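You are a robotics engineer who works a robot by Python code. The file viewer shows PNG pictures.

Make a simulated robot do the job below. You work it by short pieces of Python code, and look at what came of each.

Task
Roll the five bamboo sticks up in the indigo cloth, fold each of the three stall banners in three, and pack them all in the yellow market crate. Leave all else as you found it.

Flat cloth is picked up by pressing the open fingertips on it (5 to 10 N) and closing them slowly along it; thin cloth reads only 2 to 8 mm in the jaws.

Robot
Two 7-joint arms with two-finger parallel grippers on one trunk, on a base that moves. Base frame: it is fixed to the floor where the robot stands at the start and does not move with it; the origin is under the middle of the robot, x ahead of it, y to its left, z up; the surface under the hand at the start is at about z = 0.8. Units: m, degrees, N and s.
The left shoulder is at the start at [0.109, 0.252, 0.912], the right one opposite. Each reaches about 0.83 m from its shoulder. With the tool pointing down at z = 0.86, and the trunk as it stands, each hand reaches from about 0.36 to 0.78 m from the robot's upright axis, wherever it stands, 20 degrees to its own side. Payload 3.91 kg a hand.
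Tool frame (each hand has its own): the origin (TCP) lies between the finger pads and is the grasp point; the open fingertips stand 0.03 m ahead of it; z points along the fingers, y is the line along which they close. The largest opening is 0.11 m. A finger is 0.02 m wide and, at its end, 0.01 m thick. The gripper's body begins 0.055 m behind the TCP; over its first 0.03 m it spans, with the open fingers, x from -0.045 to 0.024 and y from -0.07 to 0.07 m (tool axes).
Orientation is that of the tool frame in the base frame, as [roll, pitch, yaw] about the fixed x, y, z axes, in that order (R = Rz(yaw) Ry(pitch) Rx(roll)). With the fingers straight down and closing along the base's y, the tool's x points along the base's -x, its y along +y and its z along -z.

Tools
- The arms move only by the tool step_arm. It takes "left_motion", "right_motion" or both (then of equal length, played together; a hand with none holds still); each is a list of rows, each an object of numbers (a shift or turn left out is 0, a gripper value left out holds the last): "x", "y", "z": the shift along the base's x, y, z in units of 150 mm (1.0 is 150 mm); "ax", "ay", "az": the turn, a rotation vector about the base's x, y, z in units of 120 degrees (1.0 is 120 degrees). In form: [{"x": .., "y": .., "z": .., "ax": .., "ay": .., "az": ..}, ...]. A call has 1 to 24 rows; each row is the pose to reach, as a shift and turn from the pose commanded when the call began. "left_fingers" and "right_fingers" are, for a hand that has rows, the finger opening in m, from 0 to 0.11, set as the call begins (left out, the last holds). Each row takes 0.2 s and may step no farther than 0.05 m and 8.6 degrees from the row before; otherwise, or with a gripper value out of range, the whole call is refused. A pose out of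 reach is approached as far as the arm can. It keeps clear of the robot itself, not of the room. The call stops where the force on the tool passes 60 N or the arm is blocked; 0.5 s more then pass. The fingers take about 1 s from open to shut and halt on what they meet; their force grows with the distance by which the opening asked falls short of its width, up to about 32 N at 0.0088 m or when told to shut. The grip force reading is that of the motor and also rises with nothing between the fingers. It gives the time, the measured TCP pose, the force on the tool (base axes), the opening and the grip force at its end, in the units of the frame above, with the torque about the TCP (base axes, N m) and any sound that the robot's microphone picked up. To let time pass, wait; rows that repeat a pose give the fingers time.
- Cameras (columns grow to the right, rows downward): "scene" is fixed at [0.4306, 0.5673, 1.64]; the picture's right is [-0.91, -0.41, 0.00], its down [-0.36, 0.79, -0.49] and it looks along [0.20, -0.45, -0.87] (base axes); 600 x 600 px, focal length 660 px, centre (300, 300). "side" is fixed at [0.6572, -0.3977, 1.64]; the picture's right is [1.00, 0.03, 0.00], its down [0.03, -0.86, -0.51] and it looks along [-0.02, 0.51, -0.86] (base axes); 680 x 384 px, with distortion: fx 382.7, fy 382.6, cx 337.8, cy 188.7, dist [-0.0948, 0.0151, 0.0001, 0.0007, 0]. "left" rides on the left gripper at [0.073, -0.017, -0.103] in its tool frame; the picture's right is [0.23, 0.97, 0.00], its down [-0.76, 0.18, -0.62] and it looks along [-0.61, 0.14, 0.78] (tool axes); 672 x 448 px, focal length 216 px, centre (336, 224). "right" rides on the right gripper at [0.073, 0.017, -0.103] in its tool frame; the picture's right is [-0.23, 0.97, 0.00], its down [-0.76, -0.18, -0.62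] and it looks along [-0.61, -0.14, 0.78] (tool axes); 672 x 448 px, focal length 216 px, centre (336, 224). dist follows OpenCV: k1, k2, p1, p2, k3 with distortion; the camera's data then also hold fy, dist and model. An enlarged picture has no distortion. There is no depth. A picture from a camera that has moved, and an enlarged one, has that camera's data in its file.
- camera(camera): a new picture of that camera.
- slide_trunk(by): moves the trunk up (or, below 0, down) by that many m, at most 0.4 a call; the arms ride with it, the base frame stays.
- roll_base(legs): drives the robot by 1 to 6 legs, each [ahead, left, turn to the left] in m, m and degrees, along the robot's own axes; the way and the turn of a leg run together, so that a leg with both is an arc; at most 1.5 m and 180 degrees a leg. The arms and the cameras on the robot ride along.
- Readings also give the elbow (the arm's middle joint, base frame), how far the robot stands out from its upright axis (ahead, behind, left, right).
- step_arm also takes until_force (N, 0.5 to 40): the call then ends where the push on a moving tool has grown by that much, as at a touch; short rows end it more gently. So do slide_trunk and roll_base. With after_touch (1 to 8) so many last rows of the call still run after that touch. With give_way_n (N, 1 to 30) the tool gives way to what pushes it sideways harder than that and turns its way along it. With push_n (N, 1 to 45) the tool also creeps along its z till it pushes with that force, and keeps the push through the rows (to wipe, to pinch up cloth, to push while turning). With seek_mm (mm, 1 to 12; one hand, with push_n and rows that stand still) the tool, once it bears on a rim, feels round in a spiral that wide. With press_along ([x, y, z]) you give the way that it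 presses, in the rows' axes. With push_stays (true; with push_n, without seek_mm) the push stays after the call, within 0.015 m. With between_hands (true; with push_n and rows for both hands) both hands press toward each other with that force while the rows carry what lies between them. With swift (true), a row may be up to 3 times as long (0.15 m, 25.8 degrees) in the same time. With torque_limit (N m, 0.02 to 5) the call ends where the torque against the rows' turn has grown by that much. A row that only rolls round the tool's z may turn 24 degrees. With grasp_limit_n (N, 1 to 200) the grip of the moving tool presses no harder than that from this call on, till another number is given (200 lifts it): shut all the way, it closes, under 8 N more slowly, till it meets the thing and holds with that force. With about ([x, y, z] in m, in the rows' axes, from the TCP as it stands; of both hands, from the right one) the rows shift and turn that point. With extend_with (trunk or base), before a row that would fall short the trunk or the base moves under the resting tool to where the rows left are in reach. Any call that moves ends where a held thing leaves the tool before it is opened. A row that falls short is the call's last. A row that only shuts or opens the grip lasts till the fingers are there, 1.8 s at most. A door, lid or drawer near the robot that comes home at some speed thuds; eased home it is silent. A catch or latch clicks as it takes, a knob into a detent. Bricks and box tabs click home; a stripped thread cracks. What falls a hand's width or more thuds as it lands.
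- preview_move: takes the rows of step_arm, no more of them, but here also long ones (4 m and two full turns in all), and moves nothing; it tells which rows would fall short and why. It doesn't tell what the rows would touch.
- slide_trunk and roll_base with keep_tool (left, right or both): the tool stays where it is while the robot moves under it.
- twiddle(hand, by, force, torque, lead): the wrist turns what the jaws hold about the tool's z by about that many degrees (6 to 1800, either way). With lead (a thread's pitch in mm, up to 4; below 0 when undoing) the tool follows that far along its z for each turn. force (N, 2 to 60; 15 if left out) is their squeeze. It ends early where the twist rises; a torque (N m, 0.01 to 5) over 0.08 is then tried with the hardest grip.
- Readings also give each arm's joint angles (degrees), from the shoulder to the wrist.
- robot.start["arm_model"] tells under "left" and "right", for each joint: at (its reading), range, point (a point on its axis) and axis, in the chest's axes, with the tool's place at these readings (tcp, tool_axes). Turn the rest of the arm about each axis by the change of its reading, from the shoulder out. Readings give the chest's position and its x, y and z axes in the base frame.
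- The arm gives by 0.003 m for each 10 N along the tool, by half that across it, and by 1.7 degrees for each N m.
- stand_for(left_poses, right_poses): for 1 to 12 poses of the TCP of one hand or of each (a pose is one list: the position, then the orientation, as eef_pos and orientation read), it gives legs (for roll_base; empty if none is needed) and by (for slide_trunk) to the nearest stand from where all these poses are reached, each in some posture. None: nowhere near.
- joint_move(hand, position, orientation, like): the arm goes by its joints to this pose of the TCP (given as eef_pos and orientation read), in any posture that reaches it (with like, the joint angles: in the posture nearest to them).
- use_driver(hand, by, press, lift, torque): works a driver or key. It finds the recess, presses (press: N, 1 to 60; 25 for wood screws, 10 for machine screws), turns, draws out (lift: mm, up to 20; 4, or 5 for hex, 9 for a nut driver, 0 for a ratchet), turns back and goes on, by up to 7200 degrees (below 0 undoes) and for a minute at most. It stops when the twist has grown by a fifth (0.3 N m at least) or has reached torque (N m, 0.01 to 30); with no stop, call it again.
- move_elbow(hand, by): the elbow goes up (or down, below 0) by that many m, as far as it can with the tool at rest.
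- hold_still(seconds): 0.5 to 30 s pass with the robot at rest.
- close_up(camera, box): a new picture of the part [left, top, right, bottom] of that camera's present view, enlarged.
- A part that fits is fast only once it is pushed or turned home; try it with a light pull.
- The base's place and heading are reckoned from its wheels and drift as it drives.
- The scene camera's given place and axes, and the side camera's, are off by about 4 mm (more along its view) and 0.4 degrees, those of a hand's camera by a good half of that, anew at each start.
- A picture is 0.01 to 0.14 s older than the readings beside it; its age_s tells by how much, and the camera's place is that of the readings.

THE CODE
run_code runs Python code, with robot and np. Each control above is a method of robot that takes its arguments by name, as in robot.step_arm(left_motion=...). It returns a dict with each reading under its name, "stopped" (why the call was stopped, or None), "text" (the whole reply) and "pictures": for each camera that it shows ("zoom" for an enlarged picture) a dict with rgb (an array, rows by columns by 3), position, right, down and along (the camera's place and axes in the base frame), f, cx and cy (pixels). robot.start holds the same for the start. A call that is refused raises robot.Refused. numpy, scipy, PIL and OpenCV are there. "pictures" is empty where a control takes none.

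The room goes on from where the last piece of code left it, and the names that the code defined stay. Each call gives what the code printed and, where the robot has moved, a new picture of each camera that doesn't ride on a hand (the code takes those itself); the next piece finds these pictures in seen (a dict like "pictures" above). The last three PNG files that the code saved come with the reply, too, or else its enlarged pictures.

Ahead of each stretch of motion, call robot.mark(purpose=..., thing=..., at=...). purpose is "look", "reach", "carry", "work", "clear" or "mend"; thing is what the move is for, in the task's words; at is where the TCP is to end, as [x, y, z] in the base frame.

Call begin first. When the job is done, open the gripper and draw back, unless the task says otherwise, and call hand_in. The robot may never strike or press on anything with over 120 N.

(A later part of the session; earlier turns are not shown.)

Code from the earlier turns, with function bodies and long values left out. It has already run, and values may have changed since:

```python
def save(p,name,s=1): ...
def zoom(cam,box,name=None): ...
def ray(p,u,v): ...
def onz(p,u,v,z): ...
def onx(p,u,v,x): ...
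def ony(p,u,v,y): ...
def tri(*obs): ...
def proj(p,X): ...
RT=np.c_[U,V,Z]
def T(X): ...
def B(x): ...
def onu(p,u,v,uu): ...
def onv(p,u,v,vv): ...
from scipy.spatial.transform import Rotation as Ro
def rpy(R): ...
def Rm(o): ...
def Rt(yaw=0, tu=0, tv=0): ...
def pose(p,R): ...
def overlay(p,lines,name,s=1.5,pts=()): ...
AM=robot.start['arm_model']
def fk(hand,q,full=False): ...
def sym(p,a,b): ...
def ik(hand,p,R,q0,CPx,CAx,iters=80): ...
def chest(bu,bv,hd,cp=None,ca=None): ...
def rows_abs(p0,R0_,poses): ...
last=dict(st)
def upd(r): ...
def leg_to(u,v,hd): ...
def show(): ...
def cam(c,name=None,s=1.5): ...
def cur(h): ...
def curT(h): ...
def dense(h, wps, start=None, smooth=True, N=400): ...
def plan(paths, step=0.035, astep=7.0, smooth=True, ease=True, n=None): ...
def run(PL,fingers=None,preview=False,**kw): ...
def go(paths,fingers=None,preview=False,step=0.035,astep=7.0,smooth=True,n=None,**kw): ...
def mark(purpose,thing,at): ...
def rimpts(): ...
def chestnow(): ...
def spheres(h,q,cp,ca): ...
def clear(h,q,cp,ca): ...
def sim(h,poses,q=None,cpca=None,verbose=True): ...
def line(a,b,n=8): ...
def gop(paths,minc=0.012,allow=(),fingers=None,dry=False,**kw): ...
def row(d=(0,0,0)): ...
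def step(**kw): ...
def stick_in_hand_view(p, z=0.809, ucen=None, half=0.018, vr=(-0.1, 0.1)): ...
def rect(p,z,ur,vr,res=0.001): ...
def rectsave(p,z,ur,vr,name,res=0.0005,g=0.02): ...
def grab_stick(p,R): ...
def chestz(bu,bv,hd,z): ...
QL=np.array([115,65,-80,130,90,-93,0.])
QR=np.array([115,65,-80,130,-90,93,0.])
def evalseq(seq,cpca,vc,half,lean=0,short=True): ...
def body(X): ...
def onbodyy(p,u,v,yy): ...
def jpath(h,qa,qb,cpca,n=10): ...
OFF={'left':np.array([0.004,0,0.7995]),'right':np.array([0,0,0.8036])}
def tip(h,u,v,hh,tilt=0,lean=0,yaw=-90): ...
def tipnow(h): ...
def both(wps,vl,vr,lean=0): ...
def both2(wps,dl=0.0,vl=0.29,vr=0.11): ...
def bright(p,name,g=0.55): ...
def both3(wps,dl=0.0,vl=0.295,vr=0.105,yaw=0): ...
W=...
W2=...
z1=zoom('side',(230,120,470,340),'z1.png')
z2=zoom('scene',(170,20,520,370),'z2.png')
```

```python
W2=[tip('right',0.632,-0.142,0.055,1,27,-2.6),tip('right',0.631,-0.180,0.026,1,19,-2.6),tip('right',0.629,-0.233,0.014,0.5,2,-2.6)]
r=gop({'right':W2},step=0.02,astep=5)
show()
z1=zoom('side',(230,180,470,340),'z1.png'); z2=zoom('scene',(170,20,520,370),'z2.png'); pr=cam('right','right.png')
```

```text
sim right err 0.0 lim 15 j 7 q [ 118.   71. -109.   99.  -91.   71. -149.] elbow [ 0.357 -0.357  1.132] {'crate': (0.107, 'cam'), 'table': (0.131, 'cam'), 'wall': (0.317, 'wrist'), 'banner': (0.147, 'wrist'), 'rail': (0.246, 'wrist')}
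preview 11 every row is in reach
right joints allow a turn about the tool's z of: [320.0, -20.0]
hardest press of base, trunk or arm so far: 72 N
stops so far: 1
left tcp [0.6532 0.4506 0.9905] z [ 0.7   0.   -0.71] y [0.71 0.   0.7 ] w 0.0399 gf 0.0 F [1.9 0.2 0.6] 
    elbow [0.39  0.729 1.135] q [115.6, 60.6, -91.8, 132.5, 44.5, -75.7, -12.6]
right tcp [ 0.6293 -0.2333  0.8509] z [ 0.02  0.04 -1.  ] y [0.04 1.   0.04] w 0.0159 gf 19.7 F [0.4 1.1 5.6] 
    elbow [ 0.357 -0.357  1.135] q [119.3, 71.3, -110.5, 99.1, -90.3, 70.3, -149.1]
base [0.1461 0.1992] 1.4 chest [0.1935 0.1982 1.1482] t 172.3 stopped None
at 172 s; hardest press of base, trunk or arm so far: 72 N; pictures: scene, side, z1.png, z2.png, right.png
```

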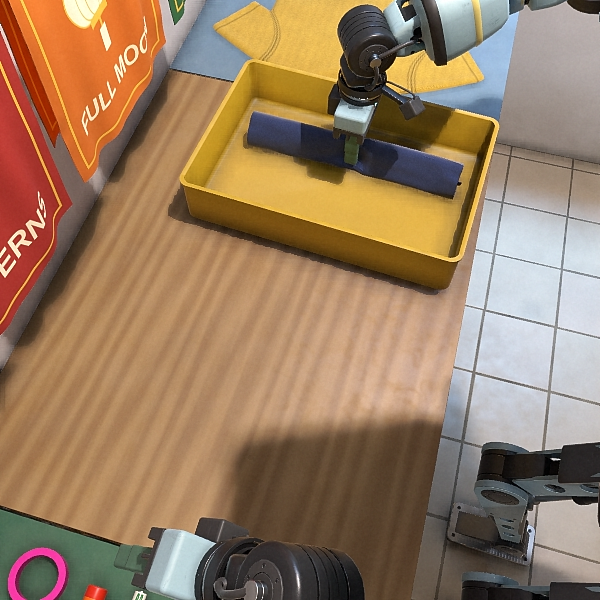

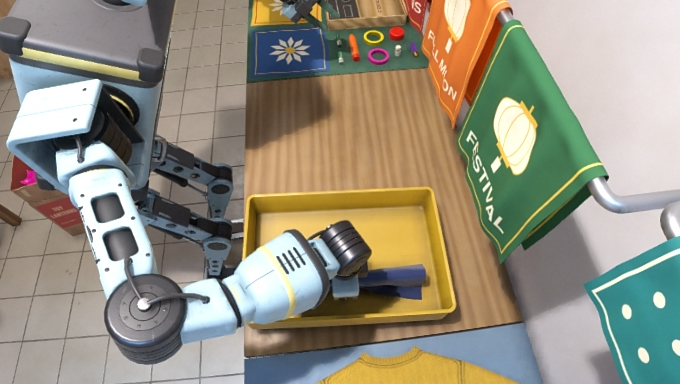

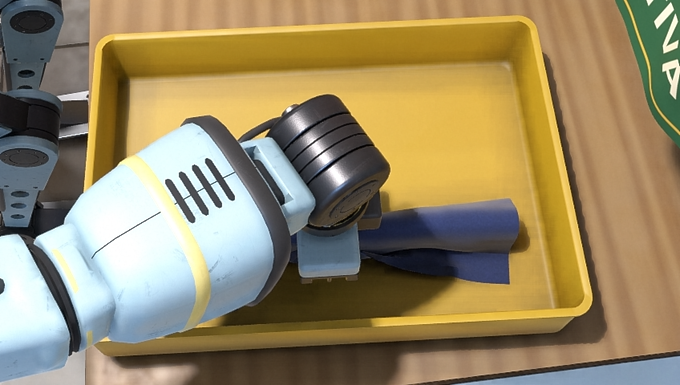

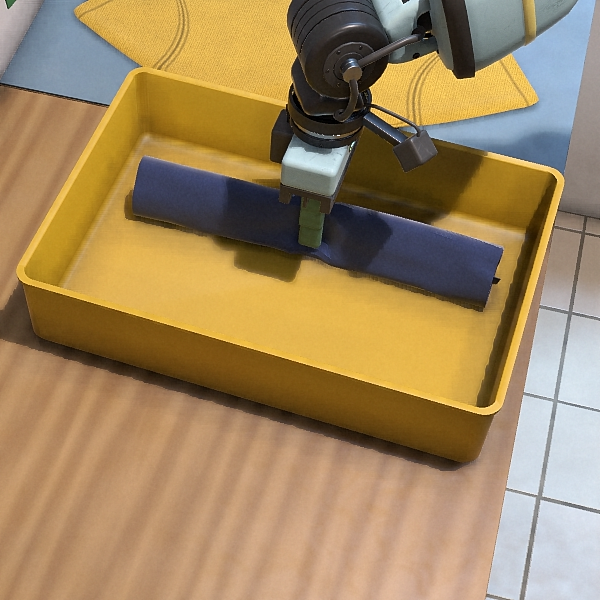

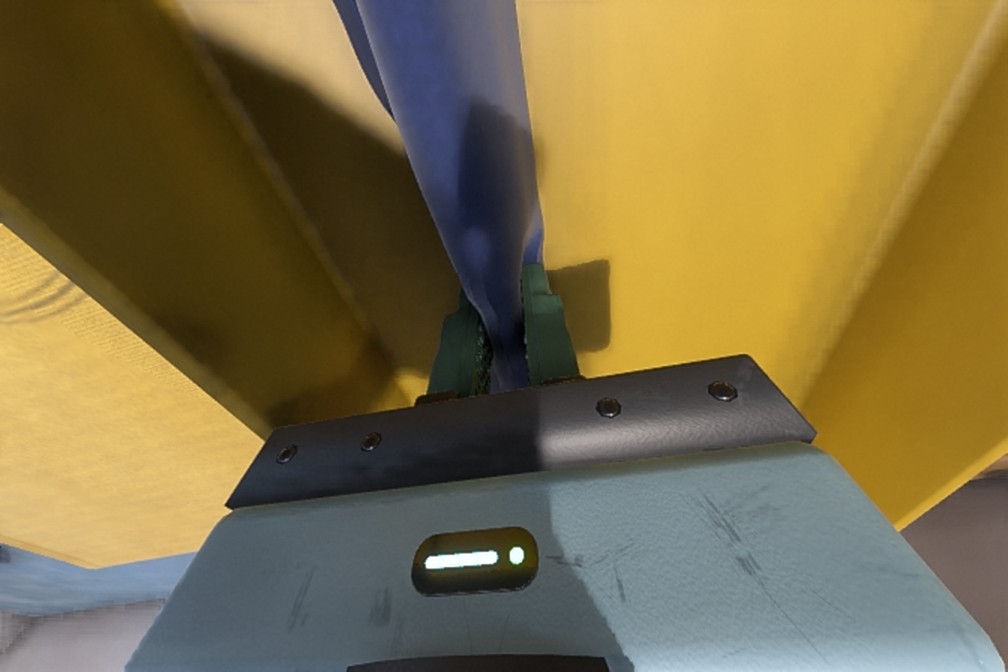

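```python
rectsave(pr,0.805,(0.45,0.80),(-0.40,-0.02),'r1.png',res=0.0005)
rectsave(z2,0.805,(0.38,0.88),(-0.40,-0.02),'r2.png',res=0.0006)
print(tipnow('right'))
```

```text
[ 0.6297 -0.2321  0.0173]
at 172 s; hardest press of base, trunk or arm so far: 72 N; pictures: r1.png, r2.png
```

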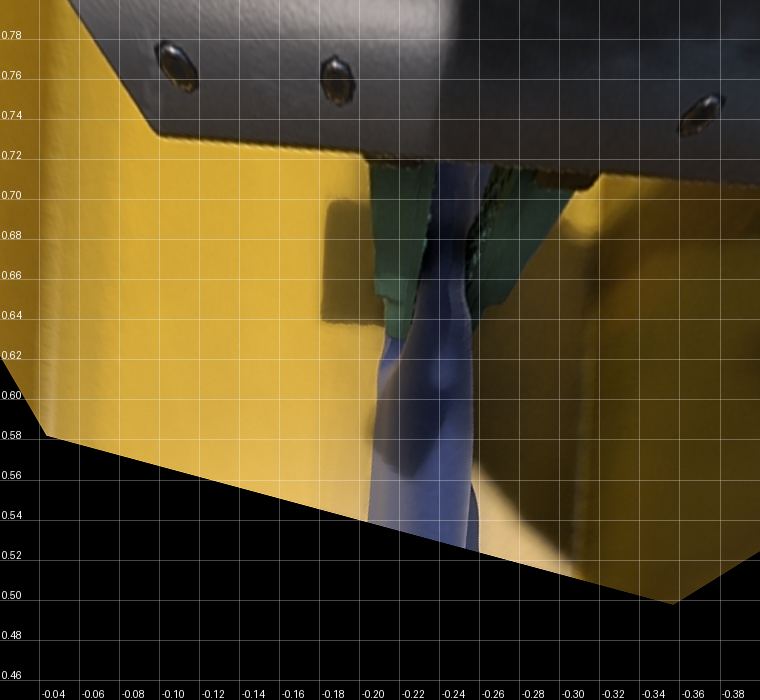

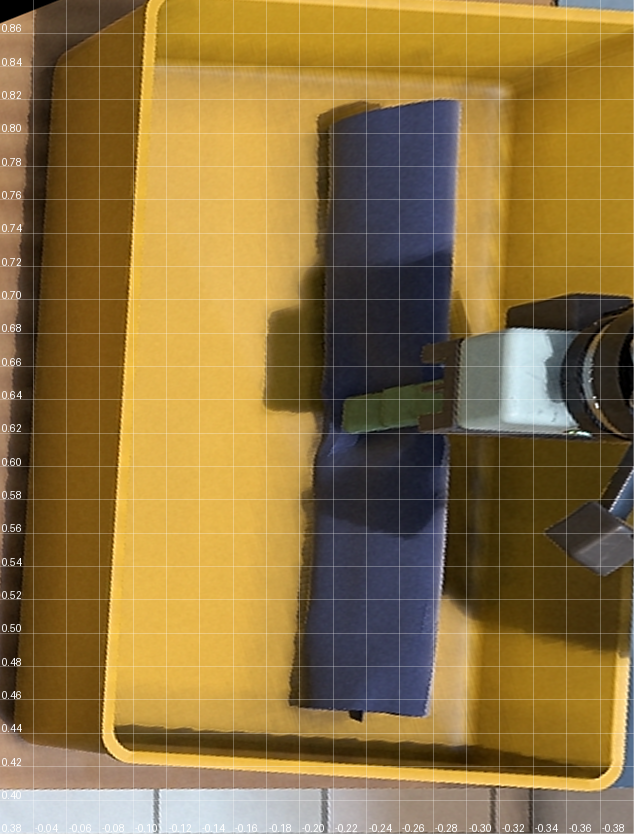

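```python
W=[tip('right',0.629,-0.255,0.027,0.5,-8,-2.6),tip('right',0.628,-0.287,0.024,0.5,-23,-2.6),tip('right',0.628,-0.276,0.020,0.5,-29,-2.6)]
mark('carry','roll of bamboo sticks into the yellow crate',W[-1][0])
r=gop({'right':W},step=0.016,astep=5)
show();print(tipnow('right'))
z1=zoom('side',(300,230,470,340),'z1.png'); z2=zoom('scene',(220,40,500,320),'z2.png'); pr=cam('right','right.png')
```

```text
sim right err 0.0 lim 24 j 7 q [ 121.   63. -117.  104. -115.   87. -130.] elbow [ 0.397 -0.335  1.139] {'crate': (0.104, 'cam'), 'table': (0.109, 'cam'), 'wall': (0.318, 'wrist'), 'banner': (0.154, 'wrist'), 'rail': (0.305, 'wrist')}
preview 8 every row is in reach
right joints allow a turn about the tool's z of: [310.0, -40.0]
hardest press of base, trunk or arm so far: 72 N
stops so far: 1
left tcp [0.6534 0.4506 0.9906] z [ 0.7   0.   -0.71] y [0.71 0.   0.7 ] w 0.0399 gf 0.0 F [1.8 0.3 0.5] 
    elbow [0.391 0.73  1.134] q [115.9, 60.6, -91.6, 132.6, 44.8, -75.9, -12.7]
right tcp [ 0.6276 -0.2628  0.8495] z [ 0.   -0.49 -0.87] y [ 0.05  0.87 -0.49] w 0.0159 gf 19.2 F [-0.4 -1.8  4.8] 
    elbow [ 0.398 -0.334  1.14 ] q [122.2, 63.0, -118.7, 103.6, -114.9, 87.0, -130.1]
base [0.1461 0.1992] 1.4 chest [0.1941 0.198  1.1465] t 174.3 stopped None
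[ 0.6277 -0.2776  0.0198]
at 174 s; hardest press of base, trunk or arm so far: 72 N; pictures: scene, side, z1.png, z2.png, right.png
```

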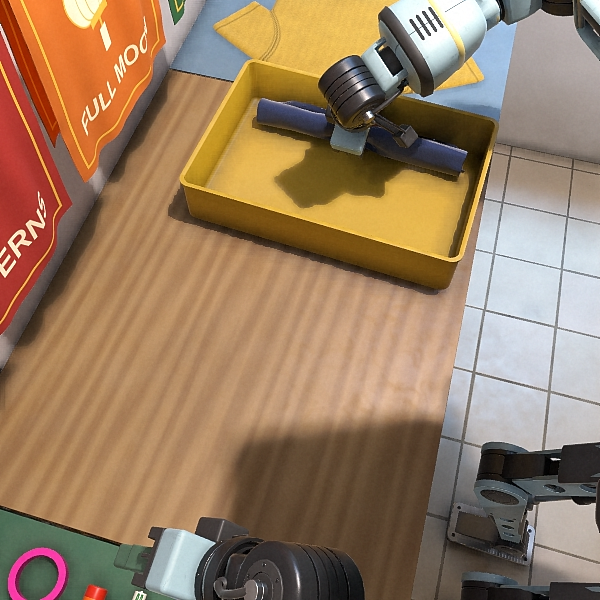

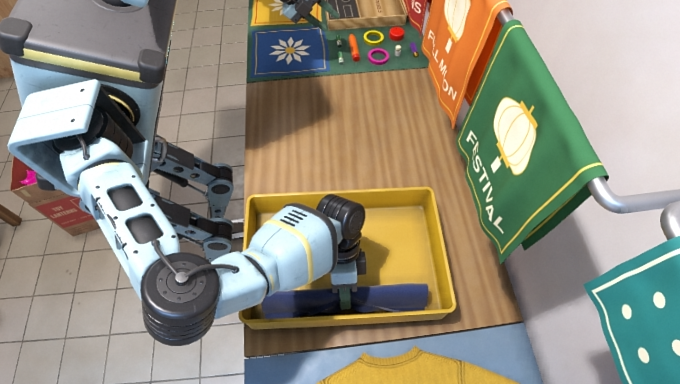

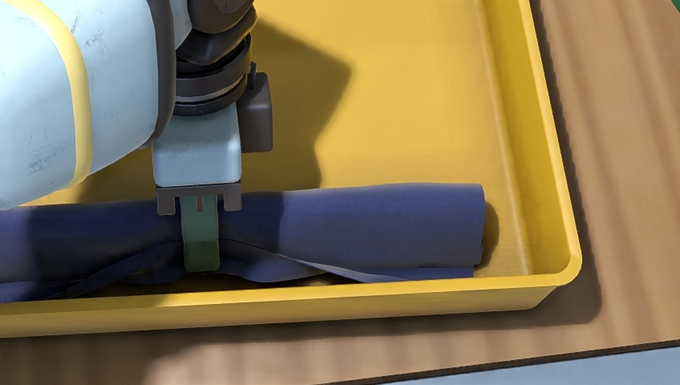

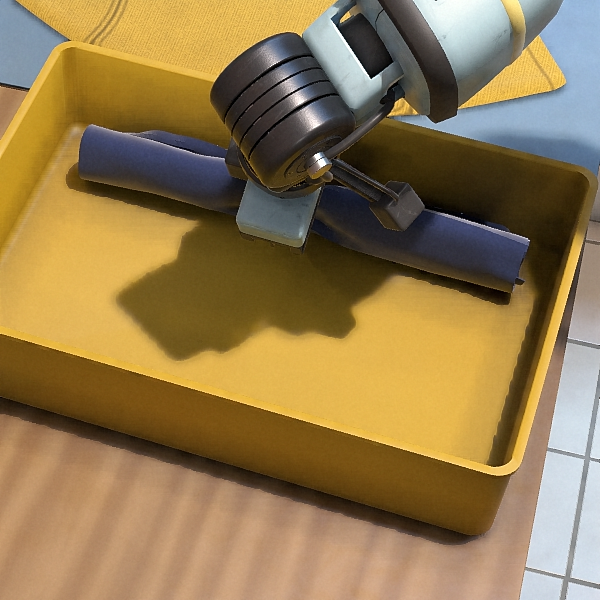

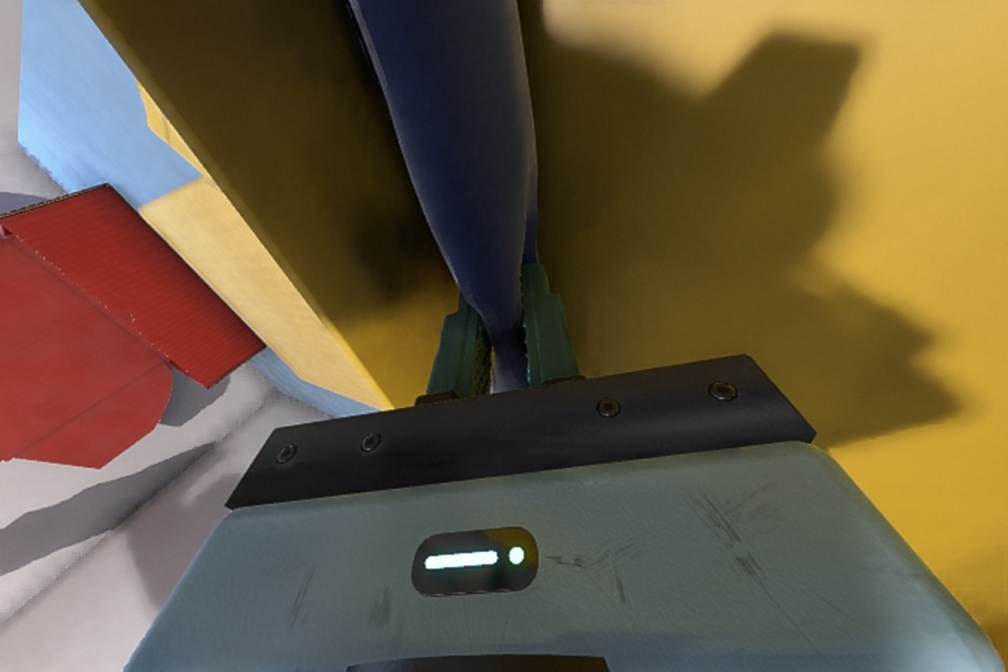

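```python
W=[tip('right',0.628,-0.268,0.027,0.5,-28,-2.6),tip('right',0.629,-0.252,0.043,0.5,-24,-2.6),tip('right',0.63,-0.232,0.085,0.5,-18,-2.6),tip('right',0.625,-0.17,0.16,0.5,-8,-8)]
mark('clear','roll of bamboo sticks in the yellow crate',W[-1][0])
P1=plan({'right':W},step=0.016,astep=5)
r=gop({'right':W},step=0.016,astep=5,fingers={'right':0.052},grasp_limit_n=200)
show();print(tipnow('right'))
z1=zoom('side',(240,230,470,340),'z1.png'); z2=zoom('scene',(220,40,500,320),'z2.png'); pr=cam('right','right.png')
```

```text
sim right err 0.0001 lim 21 j 6 q [ 135.   64. -105.  110.  -88.   94. -127.] elbow [ 0.387 -0.338  1.184] {'crate': (0.126, 'cam'), 'table': (0.116, 'cam'), 'wall': (0.317, 'wrist'), 'banner': (0.144, 'wrist'), 'rail': (0.216, 'wrist')}
preview 12 every row is in reach
right joints allow a turn about the tool's z of: [290.0, -40.0]
hardest press of base, trunk or arm so far: 72 N
stops so far: 1
left tcp [0.6535 0.4505 0.9905] z [ 0.7   0.   -0.71] y [0.71 0.   0.7 ] w 0.0399 gf 0.1 F [1.9 0.3 0.5] 
    elbow [0.391 0.73  1.134] q [116.0, 60.6, -91.5, 132.6, 44.9, -75.9, -12.7]
right tcp [ 0.624  -0.1646  0.9902] z [ 0.01 -0.14 -0.99] y [ 0.14  0.98 -0.13] w 0.0519 gf 0.1 F [-0.2 -0.3  0. ] 
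    elbow [ 0.386 -0.338  1.182] q [134.7, 64.5, -104.9, 110.2, -88.2, 94.0, -126.3]
base [0.1462 0.1992] 1.4 chest [0.1945 0.1979 1.146 ] t 177.2 stopped None
[ 0.6242 -0.1687  0.1569]
at 177 s; hardest press of base, trunk or arm so far: 72 N; pictures: scene, side, z1.png, z2.png, right.png
```

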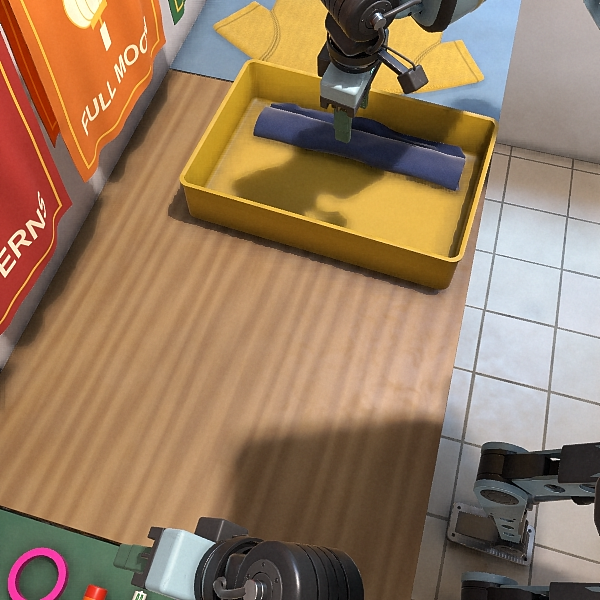

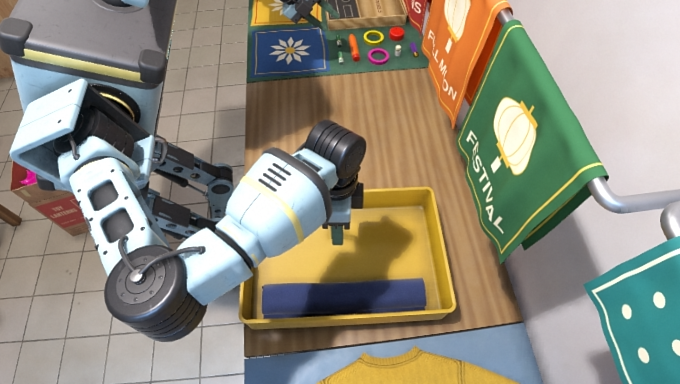

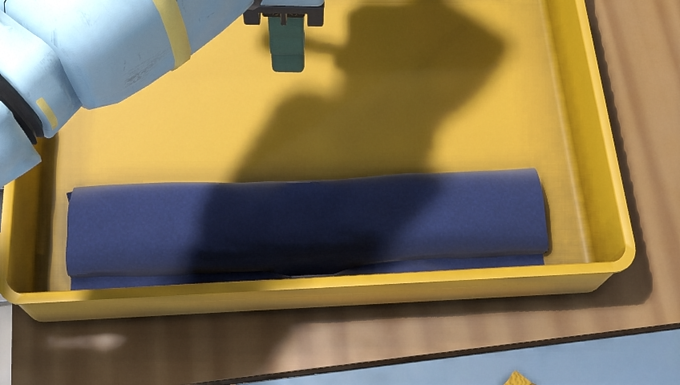

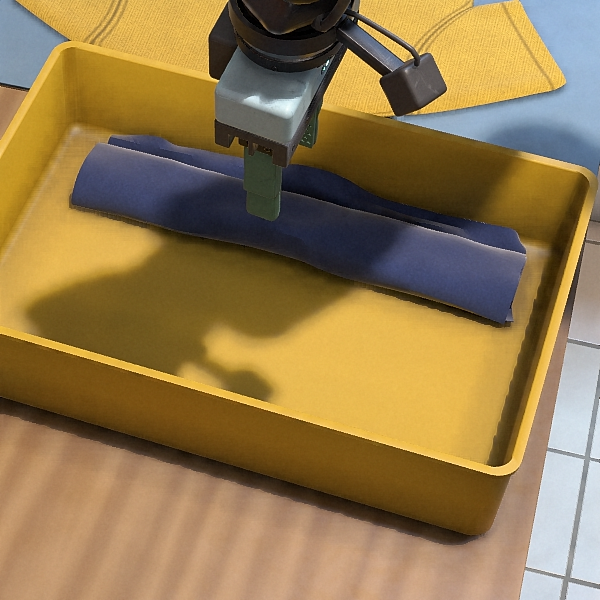

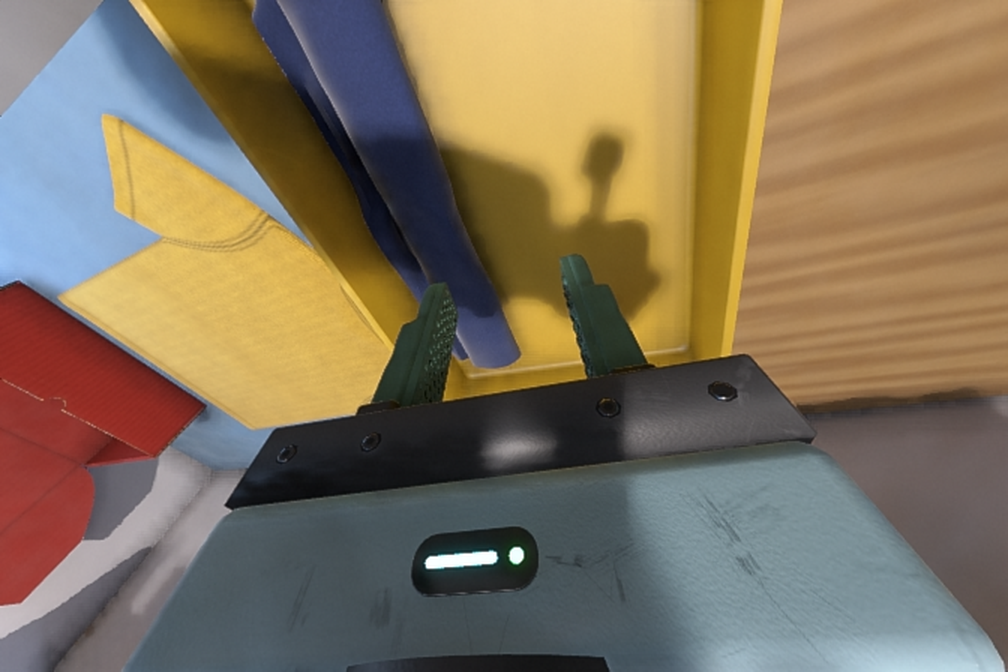

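```python
za=zoom('scene',(400,120,490,210)); bright(za,'za.png',0.55)
zb=zoom('side',(245,270,325,325)); bright(zb,'zb.png',0.6)
rectsave(z2,0.815,(0.40,0.86),(-0.38,-0.16),'r2.png',res=0.0005)
```

```text
at 177 s; hardest press of base, trunk or arm so far: 72 N; pictures: za.png, zb.png, r2.png
```

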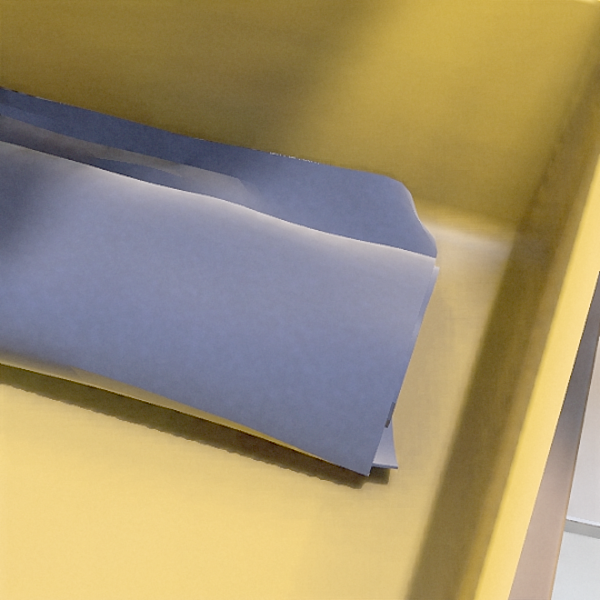

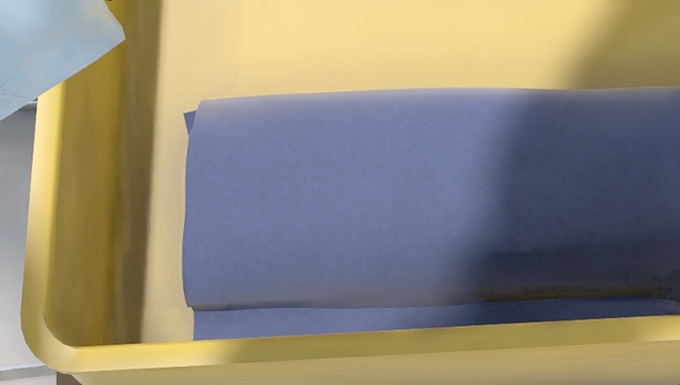

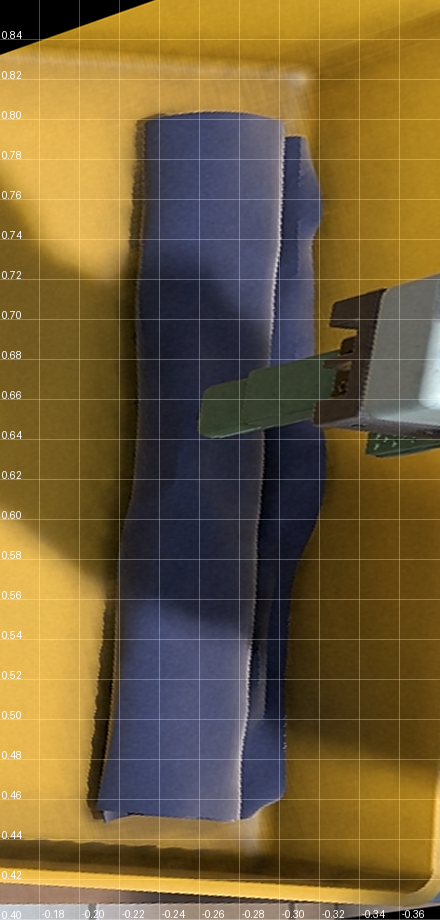

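```python
print(AM['left']['range'],AM['right']['range'],QL,QR)
zs=zoom('scene',(0,0,330,330),'zs.png'); zd=zoom('side',(380,0,680,280),'zd.png'); pl=cam('left','left.png')
```

```text
[[-66.0, 170.0], [-23.0, 147.0], [-147.0, 147.0], [2.0, 144.0], [-164.0, 164.0], [-115.0, 115.0], [-172.0, 172.0]] [[-66.0, 170.0], [-23.0, 147.0], [-147.0, 147.0], [2.0, 144.0], [-164.0, 164.0], [-115.0, 115.0], [-172.0, 172.0]] [115.  65. -80. 130.  90. -93.   0.] [115.  65. -80. 130. -90.  93.   0.]
at 177 s; hardest press of base, trunk or arm so far: 72 N; pictures: zs.png, zd.png, left.png
```

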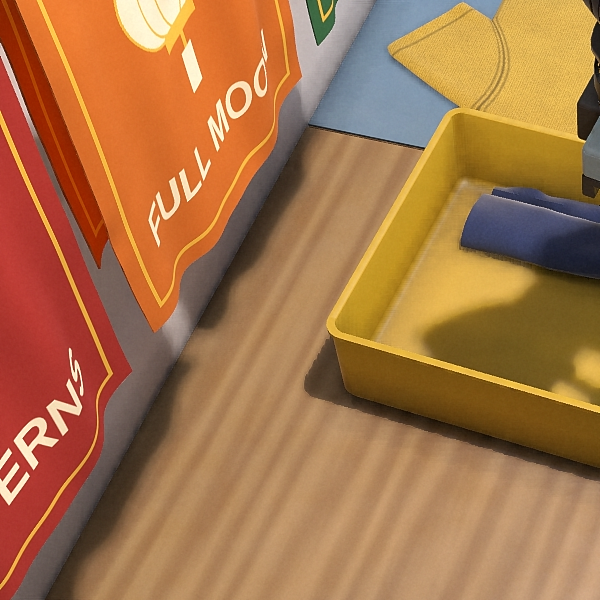

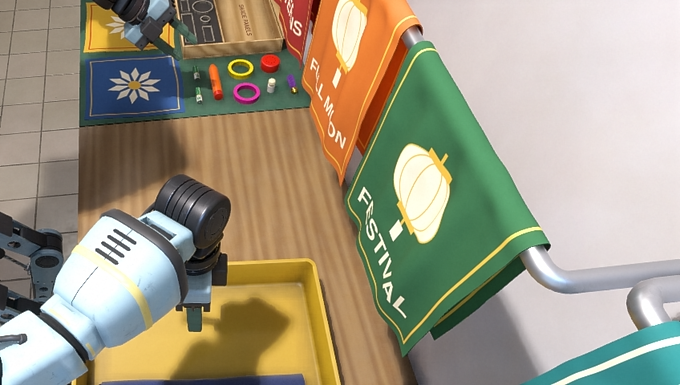

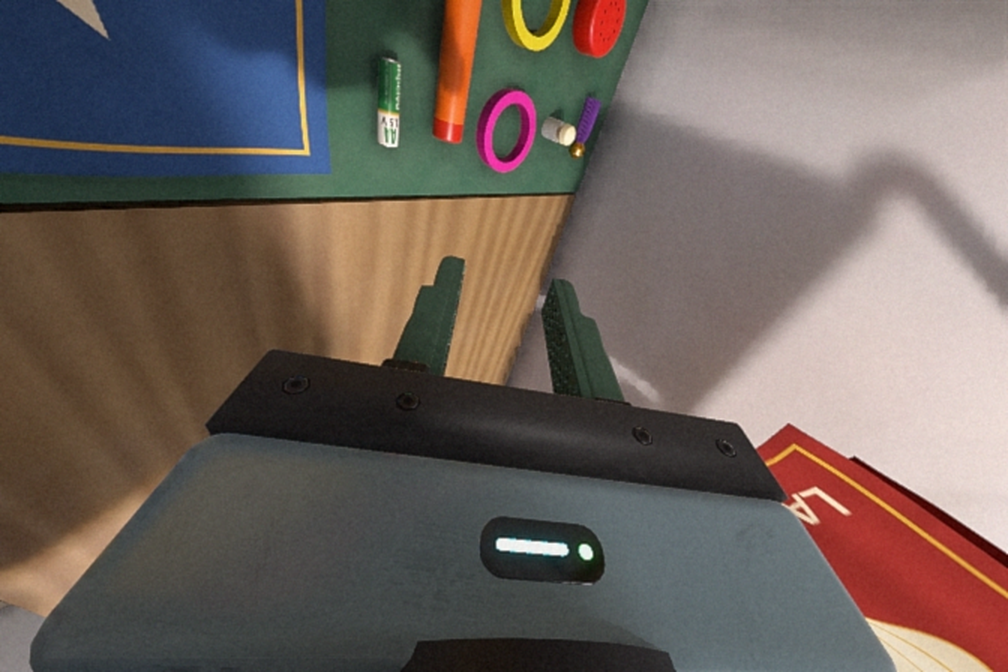

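```python
zs2=zoom('scene',(0,130,130,360),'zs2.png'); zd2=zoom('side',(540,0,680,100),'zd2.png')
X,e=tri((zs,132,371),(zd,303,68));print('red R corner',T(X),e)
zc=T(X)[2]
print('red L corner',T(onz(pl,791/1.5,424/1.5,zc)),T(onz(pl,791/1.5,424/1.5,1.115)),'back',T(onz(pl,853/1.5,457/1.5,1.157)))
for x,y in[(110,400),(103,425),(98,460),(70,505),(40,555),(12,595)]: print(T(onz(zs,x,y,zc)))
X,e=tri((zs,156,331),(zd,301,101));print('orange L corner',T(X),e)
X,e=tri((zs,302,78),(zd,341,184));print('orange R corner',T(X),e)
print(chestnow(), T(np.array(fk('left',np.array(last['left_joint angles']))[2])@chestnow()[1].T+chestnow()[0]))
```

```text
red R corner [0.8431 0.1708 1.1167] [0.0055, 0.0055]
red L corner [0.826  0.3924 1.1167] [0.8192 0.3959 1.115 ] back [0.8462 0.386  1.157 ]
[0.8394 0.1933 1.1167]
[0.8356 0.2093 1.1167]
[0.828  0.2303 1.1167]
[0.8293 0.2593 1.1167]
[0.8301 0.29   1.1167]
[0.8325 0.314  1.1167]
orange L corner [0.845  0.1275 1.0921] [0.0055, 0.0055]
orange R corner [ 0.8416 -0.0771  1.1156] [0.0046, 0.0046]
(array([0.1643, 0.2236, 1.146 ]), array([[ 0.881 , -0.1629,  0.4441],
       [ 0.1455,  0.9866,  0.0734],
       [-0.4501, -0.0001,  0.893 ]])) [[0.2086 0.3802 1.137 ]
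 [0.2072 0.4502 1.137 ]
 [0.2544 0.5382 1.1364]
 [0.391  0.7293 1.1337]
 [0.4515 0.6463 1.1305]
 [0.52   0.449  1.1256]
 [0.5587 0.4492 1.0866]]
at 177 s; hardest press of base, trunk or arm so far: 72 N; pictures: zs2.png, zd2.png
```

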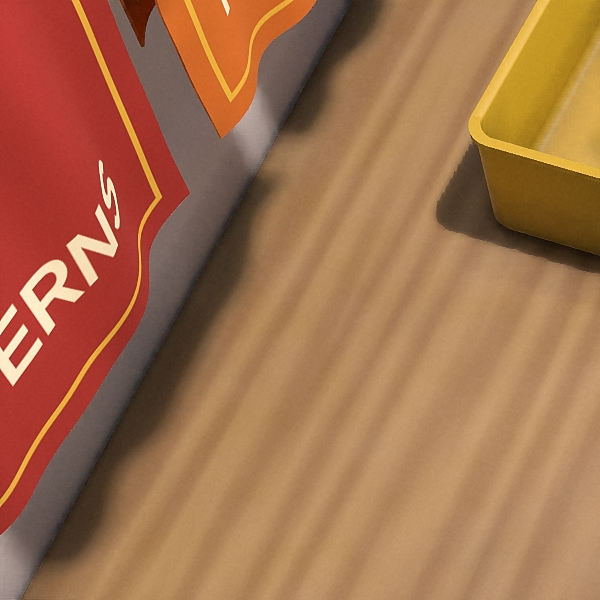

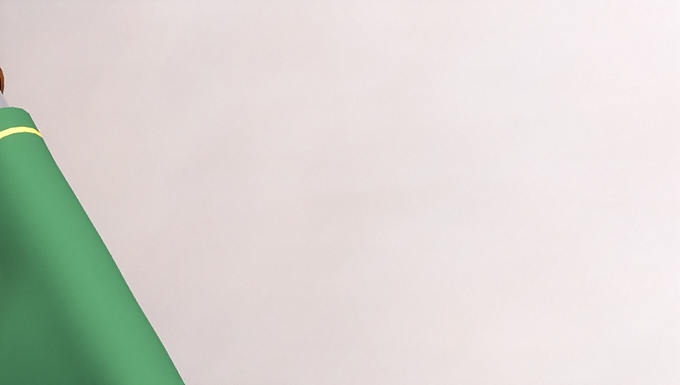

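```python
def tw(h,u,v,hh,tilt=0,psi=0,half=0.08,du=0.0,lean=0.0):
    sg=1 if h=='left' else -1
    Z=Ro.from_euler('z',psi,degrees=True).as_matrix()
    R=RT@Z@RT.T@Rt(-90*sg,tilt,-sg*lean)
    p=np.array([u,v,hh])+Z@np.array([du,sg*half,0])
    return (p+OFF[h]-0.03*(RT.T@R)[:,2],R)
def two(wps,half=0.08,lean=0.0):
    return {h:[tw(h,*w[:5],half=half,lean=lean) for w in wps] for h in('left','right')}
def evalw(wps,cpca,q0s,half=0.08,lean=0.0,hands=('left','right')):
    out={}
    for h in hands:
        P=two(wps,half,lean)[h]
        q,e=ik(h,B(P[0][0]),P[0][1],q0s[h],*cpca,300);print(h,q.round(0),round(e,4));out[h]=[q]
        for w_,a,b in zip(wps[1:],P,P[1:]):
            q,w,e=sim(h,line(a,b,10),q,cpca,verbose=False);out[h].append(q)
            print('  ',w_,q.round(0),'err',round(e,3),'elb',clear(h,q,*cpca)[1].round(2),'cr',w['crate'][0],'tab',w['table'][0],'ban',w['banner'][0])
    return out
vc=0.282
seq=[(0.76,vc,0.25,125),(0.84,vc,0.335,135),(0.72,vc,0.35,110),(0.60,vc,0.45,85),(0.56,0.25,0.49,70),(0.62,0.22,0.44,60),(0.53,0.22,0.30,50),(0.70,0.22,0.15,30),(0.54,0.22,0.02,45),(0.55,0.22,0.0,0)]
ql=np.array(last['left_joint angles']);qr=np.array([100,65,-85,115,-40,-50,0.])
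o=evalw(seq,chestnow(),dict(left=np.array([100,60,-90,115,-40,-50,0.]),right=qr))
```

```text
left [ 84.  37. -86. 104. -68. -77.  21.] 0.0
   (0.84, 0.282, 0.335, 135) [ 94.  29. -83.  85. -72. -70.  31.] err 0.0 elb [0.49 0.59 1.02] cr 0.348 tab 0.071 ban 0.092
   (0.72, 0.282, 0.35, 110) [ 94.  43. -78. 129. -34. -80.  -5.] err 0.0 elb [0.45 0.66 1.04] cr 0.362 tab 0.13 ban 0.099
   (0.6, 0.282, 0.45, 85) [ 121.   38.  -58.  143.   31. -114.  -14.] err 0.031 elb [0.48 0.64 1.17] cr 0.395 tab 0.179 ban 0.222
   (0.56, 0.25, 0.49, 70) [ 146.   33.  -62.  136.   67. -114.   -1.] err 0.023 elb [0.45 0.61 1.29] cr 0.509 tab 0.312 ban 0.333
   (0.62, 0.22, 0.44, 60) [ 139.   29.  -68.  126.   64. -108.   -5.] err 0.0 elb [0.48 0.59 1.26] cr 0.519 tab 0.329 ban 0.309
   (0.53, 0.22, 0.3, 50) [ 132.   26.  -74.  143.   70. -114.   21.] err 0.021 elb [0.5  0.58 1.23] cr 0.438 tab 0.32 ban 0.301
   (0.7, 0.22, 0.15, 30) [115.  30. -87. 110.  59. -87. -10.] err 0.009 elb [0.51 0.6  1.13] cr 0.372 tab 0.236 ban 0.178
   (0.54, 0.22, 0.02, 45) [  96.   28. -110.  138.   14. -103.   21.] err 0.0 elb [0.49 0.59 1.02] cr 0.291 tab 0.08 ban 0.199
   (0.55, 0.22, 0.0, 0) [100.  31. -93. 115.  73. -86.  -6.] err 0.0 elb [0.49 0.6  1.05] cr 0.292 tab 0.086 ban 0.232
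right [ 86.  13. -89.  91. -66. -85.   9.] 0.0
   (0.84, 0.282, 0.335, 135) [ 96.   8. -86.  72. -69. -77.  22.] err 0.0 elb [ 0.53 -0.06  1.02] cr 0.025 tab 0.075 ban 0.086
   (0.72, 0.282, 0.35, 110) [ 92.  14. -77. 115. -41. -91. -17.] err 0.0 elb [ 0.52 -0.1   1.01] cr 0.072 tab 0.134 ban 0.094
   (0.6, 0.282, 0.45, 85) [  84.  -22.  -45.  129.  -42. -114.  -75.] err 0.015 elb [0.48 0.1  0.99] cr 0.067 tab 0.116 ban 0.223
   (0.56, 0.25, 0.49, 70) [  99.  -22.  -27.  126.  -61. -114. -108.] err 0.181 elb [0.51 0.09 1.07] cr 0.105 tab 0.125 ban 0.25
   (0.62, 0.22, 0.44, 60) [  93.  -22.  -18.  124.  -51. -114. -105.] err 0.178 elb [0.51 0.09 1.04] cr 0.133 tab 0.17 ban 0.251
   (0.53, 0.22, 0.3, 50) [  58.  -22.  -42.  143.  -72. -114. -114.] err 0.173 elb [0.39 0.09 0.89] cr 0.06 tab 0.022 ban 0.27
   (0.7, 0.22, 0.15, 30) [  60.  -22.  -16.  109.  -25. -114.  -83.] err 0.134 elb [0.41 0.08 0.9 ] cr 0.048 tab 0.017 ban 0.179
   (0.54, 0.22, 0.02, 45) [ 15.  -5. -42. 135. -37. -89. -65.] err 0.012 elb [ 0.17 -0.    0.81] cr 0.052 tab 0.009 ban 0.201
   (0.55, 0.22, 0.0, 0) [  37.  -22.  -14.  115.  -35. -114.  -92.] err 0.096 elb [0.3  0.08 0.84] cr 0.063 tab 0.029 ban 0.237
at 177 s; hardest press of base, trunk or arm so far: 72 N; pictures: none, as the robot has not moved
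```

```python
cz=chestnow()[0][2]
seq=[(0.76,vc,0.25,125),(0.84,vc,0.335,135),(0.72,vc,0.36,105),(0.60,vc,0.45,75),(0.58,0.25,0.49,65),(0.62,0.22,0.44,55),(0.55,0.22,0.30,45),(0.70,0.22,0.15,30),(0.56,0.22,0.02,45),(0.56,0.22,0.0,0)]
for bu,bv,z,lean in[(0.06,0.25,cz,15),(0.06,0.25,1.22,15),(0.10,0.25,1.22,20)]:
    print('==',bu,bv,z,lean)
    o=evalw(seq,chestz(bu,bv,0,z),dict(left=np.array([100,60,-90,115,-40,-50,0.]),right=np.array([100,60,-90,115,-40,-50,0.])),lean=lean,hands=('right',))
```

```text
== 0.06 0.25 1.146 15
right [ 92.  22. -86.  79. -73. -58.  31.] 0.0
   (0.84, 0.282, 0.335, 135) [103.   9. -88.  48. -85. -56.  53.] err 0.0 elb [ 0.44 -0.02  1.05] cr 0.043 tab 0.079 ban 0.062
   (0.72, 0.282, 0.36, 105) [105.  30. -78. 108. -22. -59.  -5.] err 0.0 elb [ 0.41 -0.14  1.07] cr 0.094 tab 0.141 ban 0.07
   (0.6, 0.282, 0.45, 75) [125.  29. -63. 123.  38. -90. -18.] err 0.0 elb [ 0.42 -0.14  1.19] cr 0.133 tab 0.211 ban 0.205
   (0.58, 0.25, 0.49, 65) [131.  30. -55. 118.  57. -96. -23.] err 0.0 elb [ 0.41 -0.15  1.22] cr 0.242 tab 0.32 ban 0.322
   (0.62, 0.22, 0.44, 55) [125.  34. -55. 112.  62. -92. -28.] err 0.0 elb [ 0.4  -0.17  1.19] cr 0.241 tab 0.319 ban 0.289
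   (0.55, 0.22, 0.3, 45) [113.  40. -59. 132.  61. -94. -14.] err 0.0 elb [ 0.39 -0.2   1.12] cr 0.178 tab 0.254 ban 0.295
   (0.7, 0.22, 0.15, 30) [102.  31. -67.  93.  61. -76. -37.] err 0.0 elb [ 0.41 -0.15  1.06] cr 0.117 tab 0.194 ban 0.178
   (0.56, 0.22, 0.02, 45) [ 78.  44. -77. 126.  17. -69. -12.] err 0.0 elb [ 0.32 -0.21  0.97] cr 0.044 tab 0.067 ban 0.197
   (0.56, 0.22, 0.0, 0) [ 90.  34. -72.  98.  75. -81. -31.] err 0.0 elb [ 0.38 -0.17  1.01] cr 0.047 tab 0.072 ban 0.228
== 0.06 0.25 1.22 15
right [ 85.  15. -91.  62. -82. -62.  44.] 0.0
   (0.84, 0.282, 0.335, 135) [ 94. -10. -95.   7. -93. -63.  78.] err 0.004 elb [0.4  0.08 1.1 ] cr 0.081 tab 0.079 ban 0.063
   (0.72, 0.282, 0.36, 105) [ 84. -22. -87.   3. -86. -72. 171.] err 0.605 elb [0.36 0.15 1.06] cr 0.166 tab -0.058 ban 0.15
   (0.6, 0.282, 0.45, 75) [  78.  -22. -128.    3. -127.  -53.  171.] err 1.138 elb [0.33 0.14 1.02] cr 0.168 tab -0.049 ban 0.167
   (0.58, 0.25, 0.49, 65) [ -65.  -22. -106.    3. -103. -114.  171.] err 1.117 elb [-0.2   0.15  1.22] cr 0.218 tab 0.033 ban 0.58
   (0.62, 0.22, 0.44, 55) [  -2.  -22. -140.    3. -137.  -94.  171.] err 1.114 elb [-0.05  0.14  0.95] cr 0.275 tab 0.159 ban 0.66
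   (0.55, 0.22, 0.3, 45) [ -65.  -22. -109.    3. -104. -114.  171.] err 1.091 elb [-0.2   0.15  1.22] cr 0.269 tab 0.173 ban 0.646
   (0.7, 0.22, 0.15, 30) [ -65.  -22. -118.    3. -112. -114.  171.] err 1.162 elb [-0.2   0.15  1.22] cr 0.356 tab 0.316 ban 0.671
   (0.56, 0.22, 0.02, 45) [-21. -22. -68.   3. -63. -85. 171.] err 1.157 elb [-0.1   0.15  0.99] cr 0.353 tab 0.309 ban 0.671
   (0.56, 0.22, 0.0, 0) [ -59.  -22.  -81.    3.  -73. -102.  171.] err 1.1 elb [-0.19  0.15  1.18] cr 0.407 tab 0.437 ban 0.671
== 0.1 0.25 1.22 20
right [ 84.  22. -91.  75. -83. -61.  40.] 0.0001
   (0.84, 0.282, 0.335, 135) [ 94.  11. -92.  48. -91. -61.  58.] err 0.0 elb [ 0.45 -0.04  1.09] cr 0.067 tab 0.083 ban 0.053
   (0.72, 0.282, 0.36, 105) [ 94.  34. -83. 111. -34. -55.   3.] err 0.0 elb [ 0.42 -0.16  1.11] cr 0.122 tab 0.145 ban 0.06
   (0.6, 0.282, 0.45, 75) [115.  35. -70. 134.  31. -85. -11.] err 0.0 elb [ 0.43 -0.17  1.22] cr 0.173 tab 0.251 ban 0.196
   (0.58, 0.25, 0.49, 65) [121.  39. -61. 131.  54. -87. -15.] err 0.0 elb [ 0.41 -0.19  1.26] cr 0.281 tab 0.358 ban 0.312
   (0.62, 0.22, 0.44, 55) [116.  43. -61. 125.  60. -81. -22.] err 0.0 elb [ 0.4  -0.21  1.23] cr 0.284 tab 0.362 ban 0.281
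   (0.55, 0.22, 0.3, 45) [102.  49. -68. 140.  52. -81. -10.] err 0.0 elb [ 0.38 -0.23  1.17] cr 0.226 tab 0.302 ban 0.287
   (0.7, 0.22, 0.15, 30) [ 94.  37. -75.  97.  60. -61. -34.] err 0.0 elb [ 0.41 -0.18  1.12] cr 0.146 tab 0.211 ban 0.175
   (0.56, 0.22, 0.02, 45) [ 66.  46. -82. 120.   5. -54.  -8.] err 0.0 elb [ 0.31 -0.22  1.03] cr 0.035 tab 0.061 ban 0.194
   (0.56, 0.22, 0.0, 0) [ 83.  38. -83.  97.  75. -64. -34.] err 0.0 elb [ 0.38 -0.18  1.07] cr 0.036 tab 0.065 ban 0.23
at 177 s; hardest press of base, trunk or arm so far: 72 N; pictures: none, as the robot has not moved
```

```python
cc=chestz(0.06,0.25,0,cz)
print(T(cc[0]), T(chestz(0.1462,0.1992,1.4,cz)[0]), T(chestnow()[0]))
pre=tw('right',0.755,vc,0.255,126,lean=15)
qa=np.array(last['right_joint angles'])
for q0 in ([100,60,-90,115,-40,-50,0.],[110,40,-100,90,-70,-50,0.],[120,30,-110,90,-80,-50,0.]):
    qb,e=ik('right',B(pre[0]),pre[1],np.array(q0),*cc,300);print(qb.round(0),e,clear('right',qb,*cc)[:2])
jpath('right',qa,qb,cc)
print(leg_to(0.06,0.25,0))
```

```text
[0.0992 0.25   1.146 ] [0.1853 0.2002 1.146 ] [0.1945 0.1979 1.146 ]
[ 92.  22. -86.  80. -74. -59.  31.] 1.742183136607289e-05 ({'crate': (0.038, 'fore'), 'table': (0.076, 'wrist'), 'wall': (0.306, 'cam'), 'banner': (0.181, 'cam'), 'rail': (0.374, 'cam')}, array([ 0.405 , -0.0988,  0.9982]))
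[ 97.  22. -93.  80. -70. -63.  32.] 4.835643728905864e-05 ({'crate': (0.05, 'fore'), 'table': (0.076, 'wrist'), 'wall': (0.306, 'cam'), 'banner': (0.181, 'cam'), 'rail': (0.374, 'cam')}, array([ 0.4131, -0.099 ,  1.0165]))
[100.  22. -98.  80. -67. -66.  34.] 6.03425226459768e-07 ({'crate': (0.059, 'fore'), 'table': (0.076, 'wrist'), 'wall': (0.306, 'cam'), 'banner': (0.181, 'cam'), 'rail': (0.374, 'cam')}, array([ 0.4193, -0.0976,  1.0318]))
0.0 [ 0.517 -0.121  0.979] dev 0.0 z [-0.02 -0.14 -0.99] el [ 0.28 -0.29  1.18] ban 0.251 tab 0.258
0.1 [ 0.558 -0.063  0.961] dev 0.029 z [ 0.1   0.08 -0.99] el [ 0.3  -0.28  1.17] ban 0.233 tab 0.24
0.2 [ 0.596 -0.002  0.952] dev 0.049 z [ 0.22  0.29 -0.93] el [ 0.33 -0.26  1.16] ban 0.218 tab 0.235
0.3 [0.629 0.057 0.954] dev 0.059 z [ 0.32  0.49 -0.81] el [ 0.35 -0.24  1.15] ban 0.204 tab 0.242
0.4 [0.658 0.109 0.963] dev 0.061 z [ 0.42  0.64 -0.64] el [ 0.36 -0.23  1.14] ban 0.194 tab 0.227
0.5 [0.683 0.153 0.979] dev 0.054 z [ 0.5   0.75 -0.43] el [ 0.38 -0.21  1.13] ban 0.179 tab 0.203
0.6 [0.704 0.185 0.998] dev 0.043 z [ 0.59  0.79 -0.2 ] el [ 0.39 -0.19  1.11] ban 0.155 tab 0.178
0.7 [0.72  0.205 1.017] dev 0.029 z [0.66 0.75 0.04] el [ 0.4  -0.17  1.09] ban 0.139 tab 0.152
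0.8 [0.731 0.212 1.032] dev 0.02 z [0.72 0.65 0.25] el [ 0.41 -0.14  1.07] ban 0.137 tab 0.126
0.9 [0.735 0.207 1.041] dev 0.014 z [0.76 0.48 0.43] el [ 0.42 -0.12  1.05] ban 0.151 tab 0.101
1.0 [0.732 0.194 1.042] dev 0.0 z [0.78 0.26 0.57] el [ 0.42 -0.1   1.03] ban 0.181 tab 0.076
[-0.08557895315319483, 0.05186717984873367, -1.4000000000000004]
at 177 s; hardest press of base, trunk or arm so far: 72 N; pictures: none, as the robot has not moved
```

```python
PRE=(0.765,vc,0.265,130)
pre={h:tw(h,*PRE,lean=15) for h in('left','right')}
mark('reach','red stall banner',pre['right'][0])
r=upd(robot.roll_base(legs=[leg_to(0.06,0.25,0)]));print(r['stopped']);show()
qb,e=ik('right',B(pre['right'][0]),pre['right'][1],np.array([120,30,-110,90,-80,-50,0.]),*chestnow(),300);print(qb.round(0),e)
jpath('right',np.array(last['right_joint angles']),qb,chestnow(),5)
r=gop({'left':[pre['left']]},dry=True)
```

```text
None
left tcp [0.5724 0.4897 0.9905] z [ 0.7  -0.01 -0.71] y [ 0.71 -0.01  0.7 ] w 0.0399 gf 0.0 F [1.9 0.1 0.6] 
    elbow [0.316 0.775 1.134] q [116.0, 60.6, -91.5, 132.6, 44.9, -75.9, -12.7]
right tcp [ 0.5288 -0.1246  0.9902] z [ 0.   -0.14 -0.99] y [ 0.16  0.98 -0.13] w 0.0519 gf 0.0 F [-0.  -0.3  0. ] 
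    elbow [ 0.287 -0.292  1.182] q [134.7, 64.5, -104.9, 110.1, -88.1, 94.0, -126.4]
base [0.0614 0.2481] -0.3 chest [0.1076 0.248  1.146 ] t 178.9 stopped None
[ 99.  20. -99.  76. -70. -68.  36.] 4.921920485018513e-07
0.0 [ 0.529 -0.125  0.99 ] dev 0.0 z [ 0.   -0.14 -0.99] el [ 0.29 -0.29  1.18] ban 0.244 tab 0.268
0.2 [ 0.614 -0.007  0.964] dev 0.048 z [ 0.25  0.28 -0.92] el [ 0.33 -0.26  1.17] ban 0.206 tab 0.245
0.4 [0.68  0.103 0.974] dev 0.058 z [ 0.46  0.63 -0.63] el [ 0.37 -0.23  1.15] ban 0.179 tab 0.235
0.6 [0.726 0.18  1.007] dev 0.039 z [ 0.61  0.77 -0.18] el [ 0.4  -0.19  1.11] ban 0.137 tab 0.183
0.8 [0.749 0.209 1.041] dev 0.018 z [0.72 0.64 0.29] el [ 0.42 -0.14  1.08] ban 0.12 tab 0.128
1.0 [0.743 0.194 1.05 ] dev 0.0 z [0.74 0.26 0.62] el [ 0.43 -0.09  1.03] ban 0.166 tab 0.074
 sim left err 0.0 lim 11 j 4 q [ 95.  29. -93.  80. -77. -64.  41.] elbow [0.41  0.636 1.024] {'crate': (0.404, 'wrist'), 'table': (0.07, 'wrist'), 'wall': (0.286, 'cam'), 'banner': (0.178, 'cam'), 'rail': (0.368, 'cam')}
preview 14 every row is in reach
at 179 s; hardest press of base, trunk or arm so far: 72 N; pictures: scene, side
```

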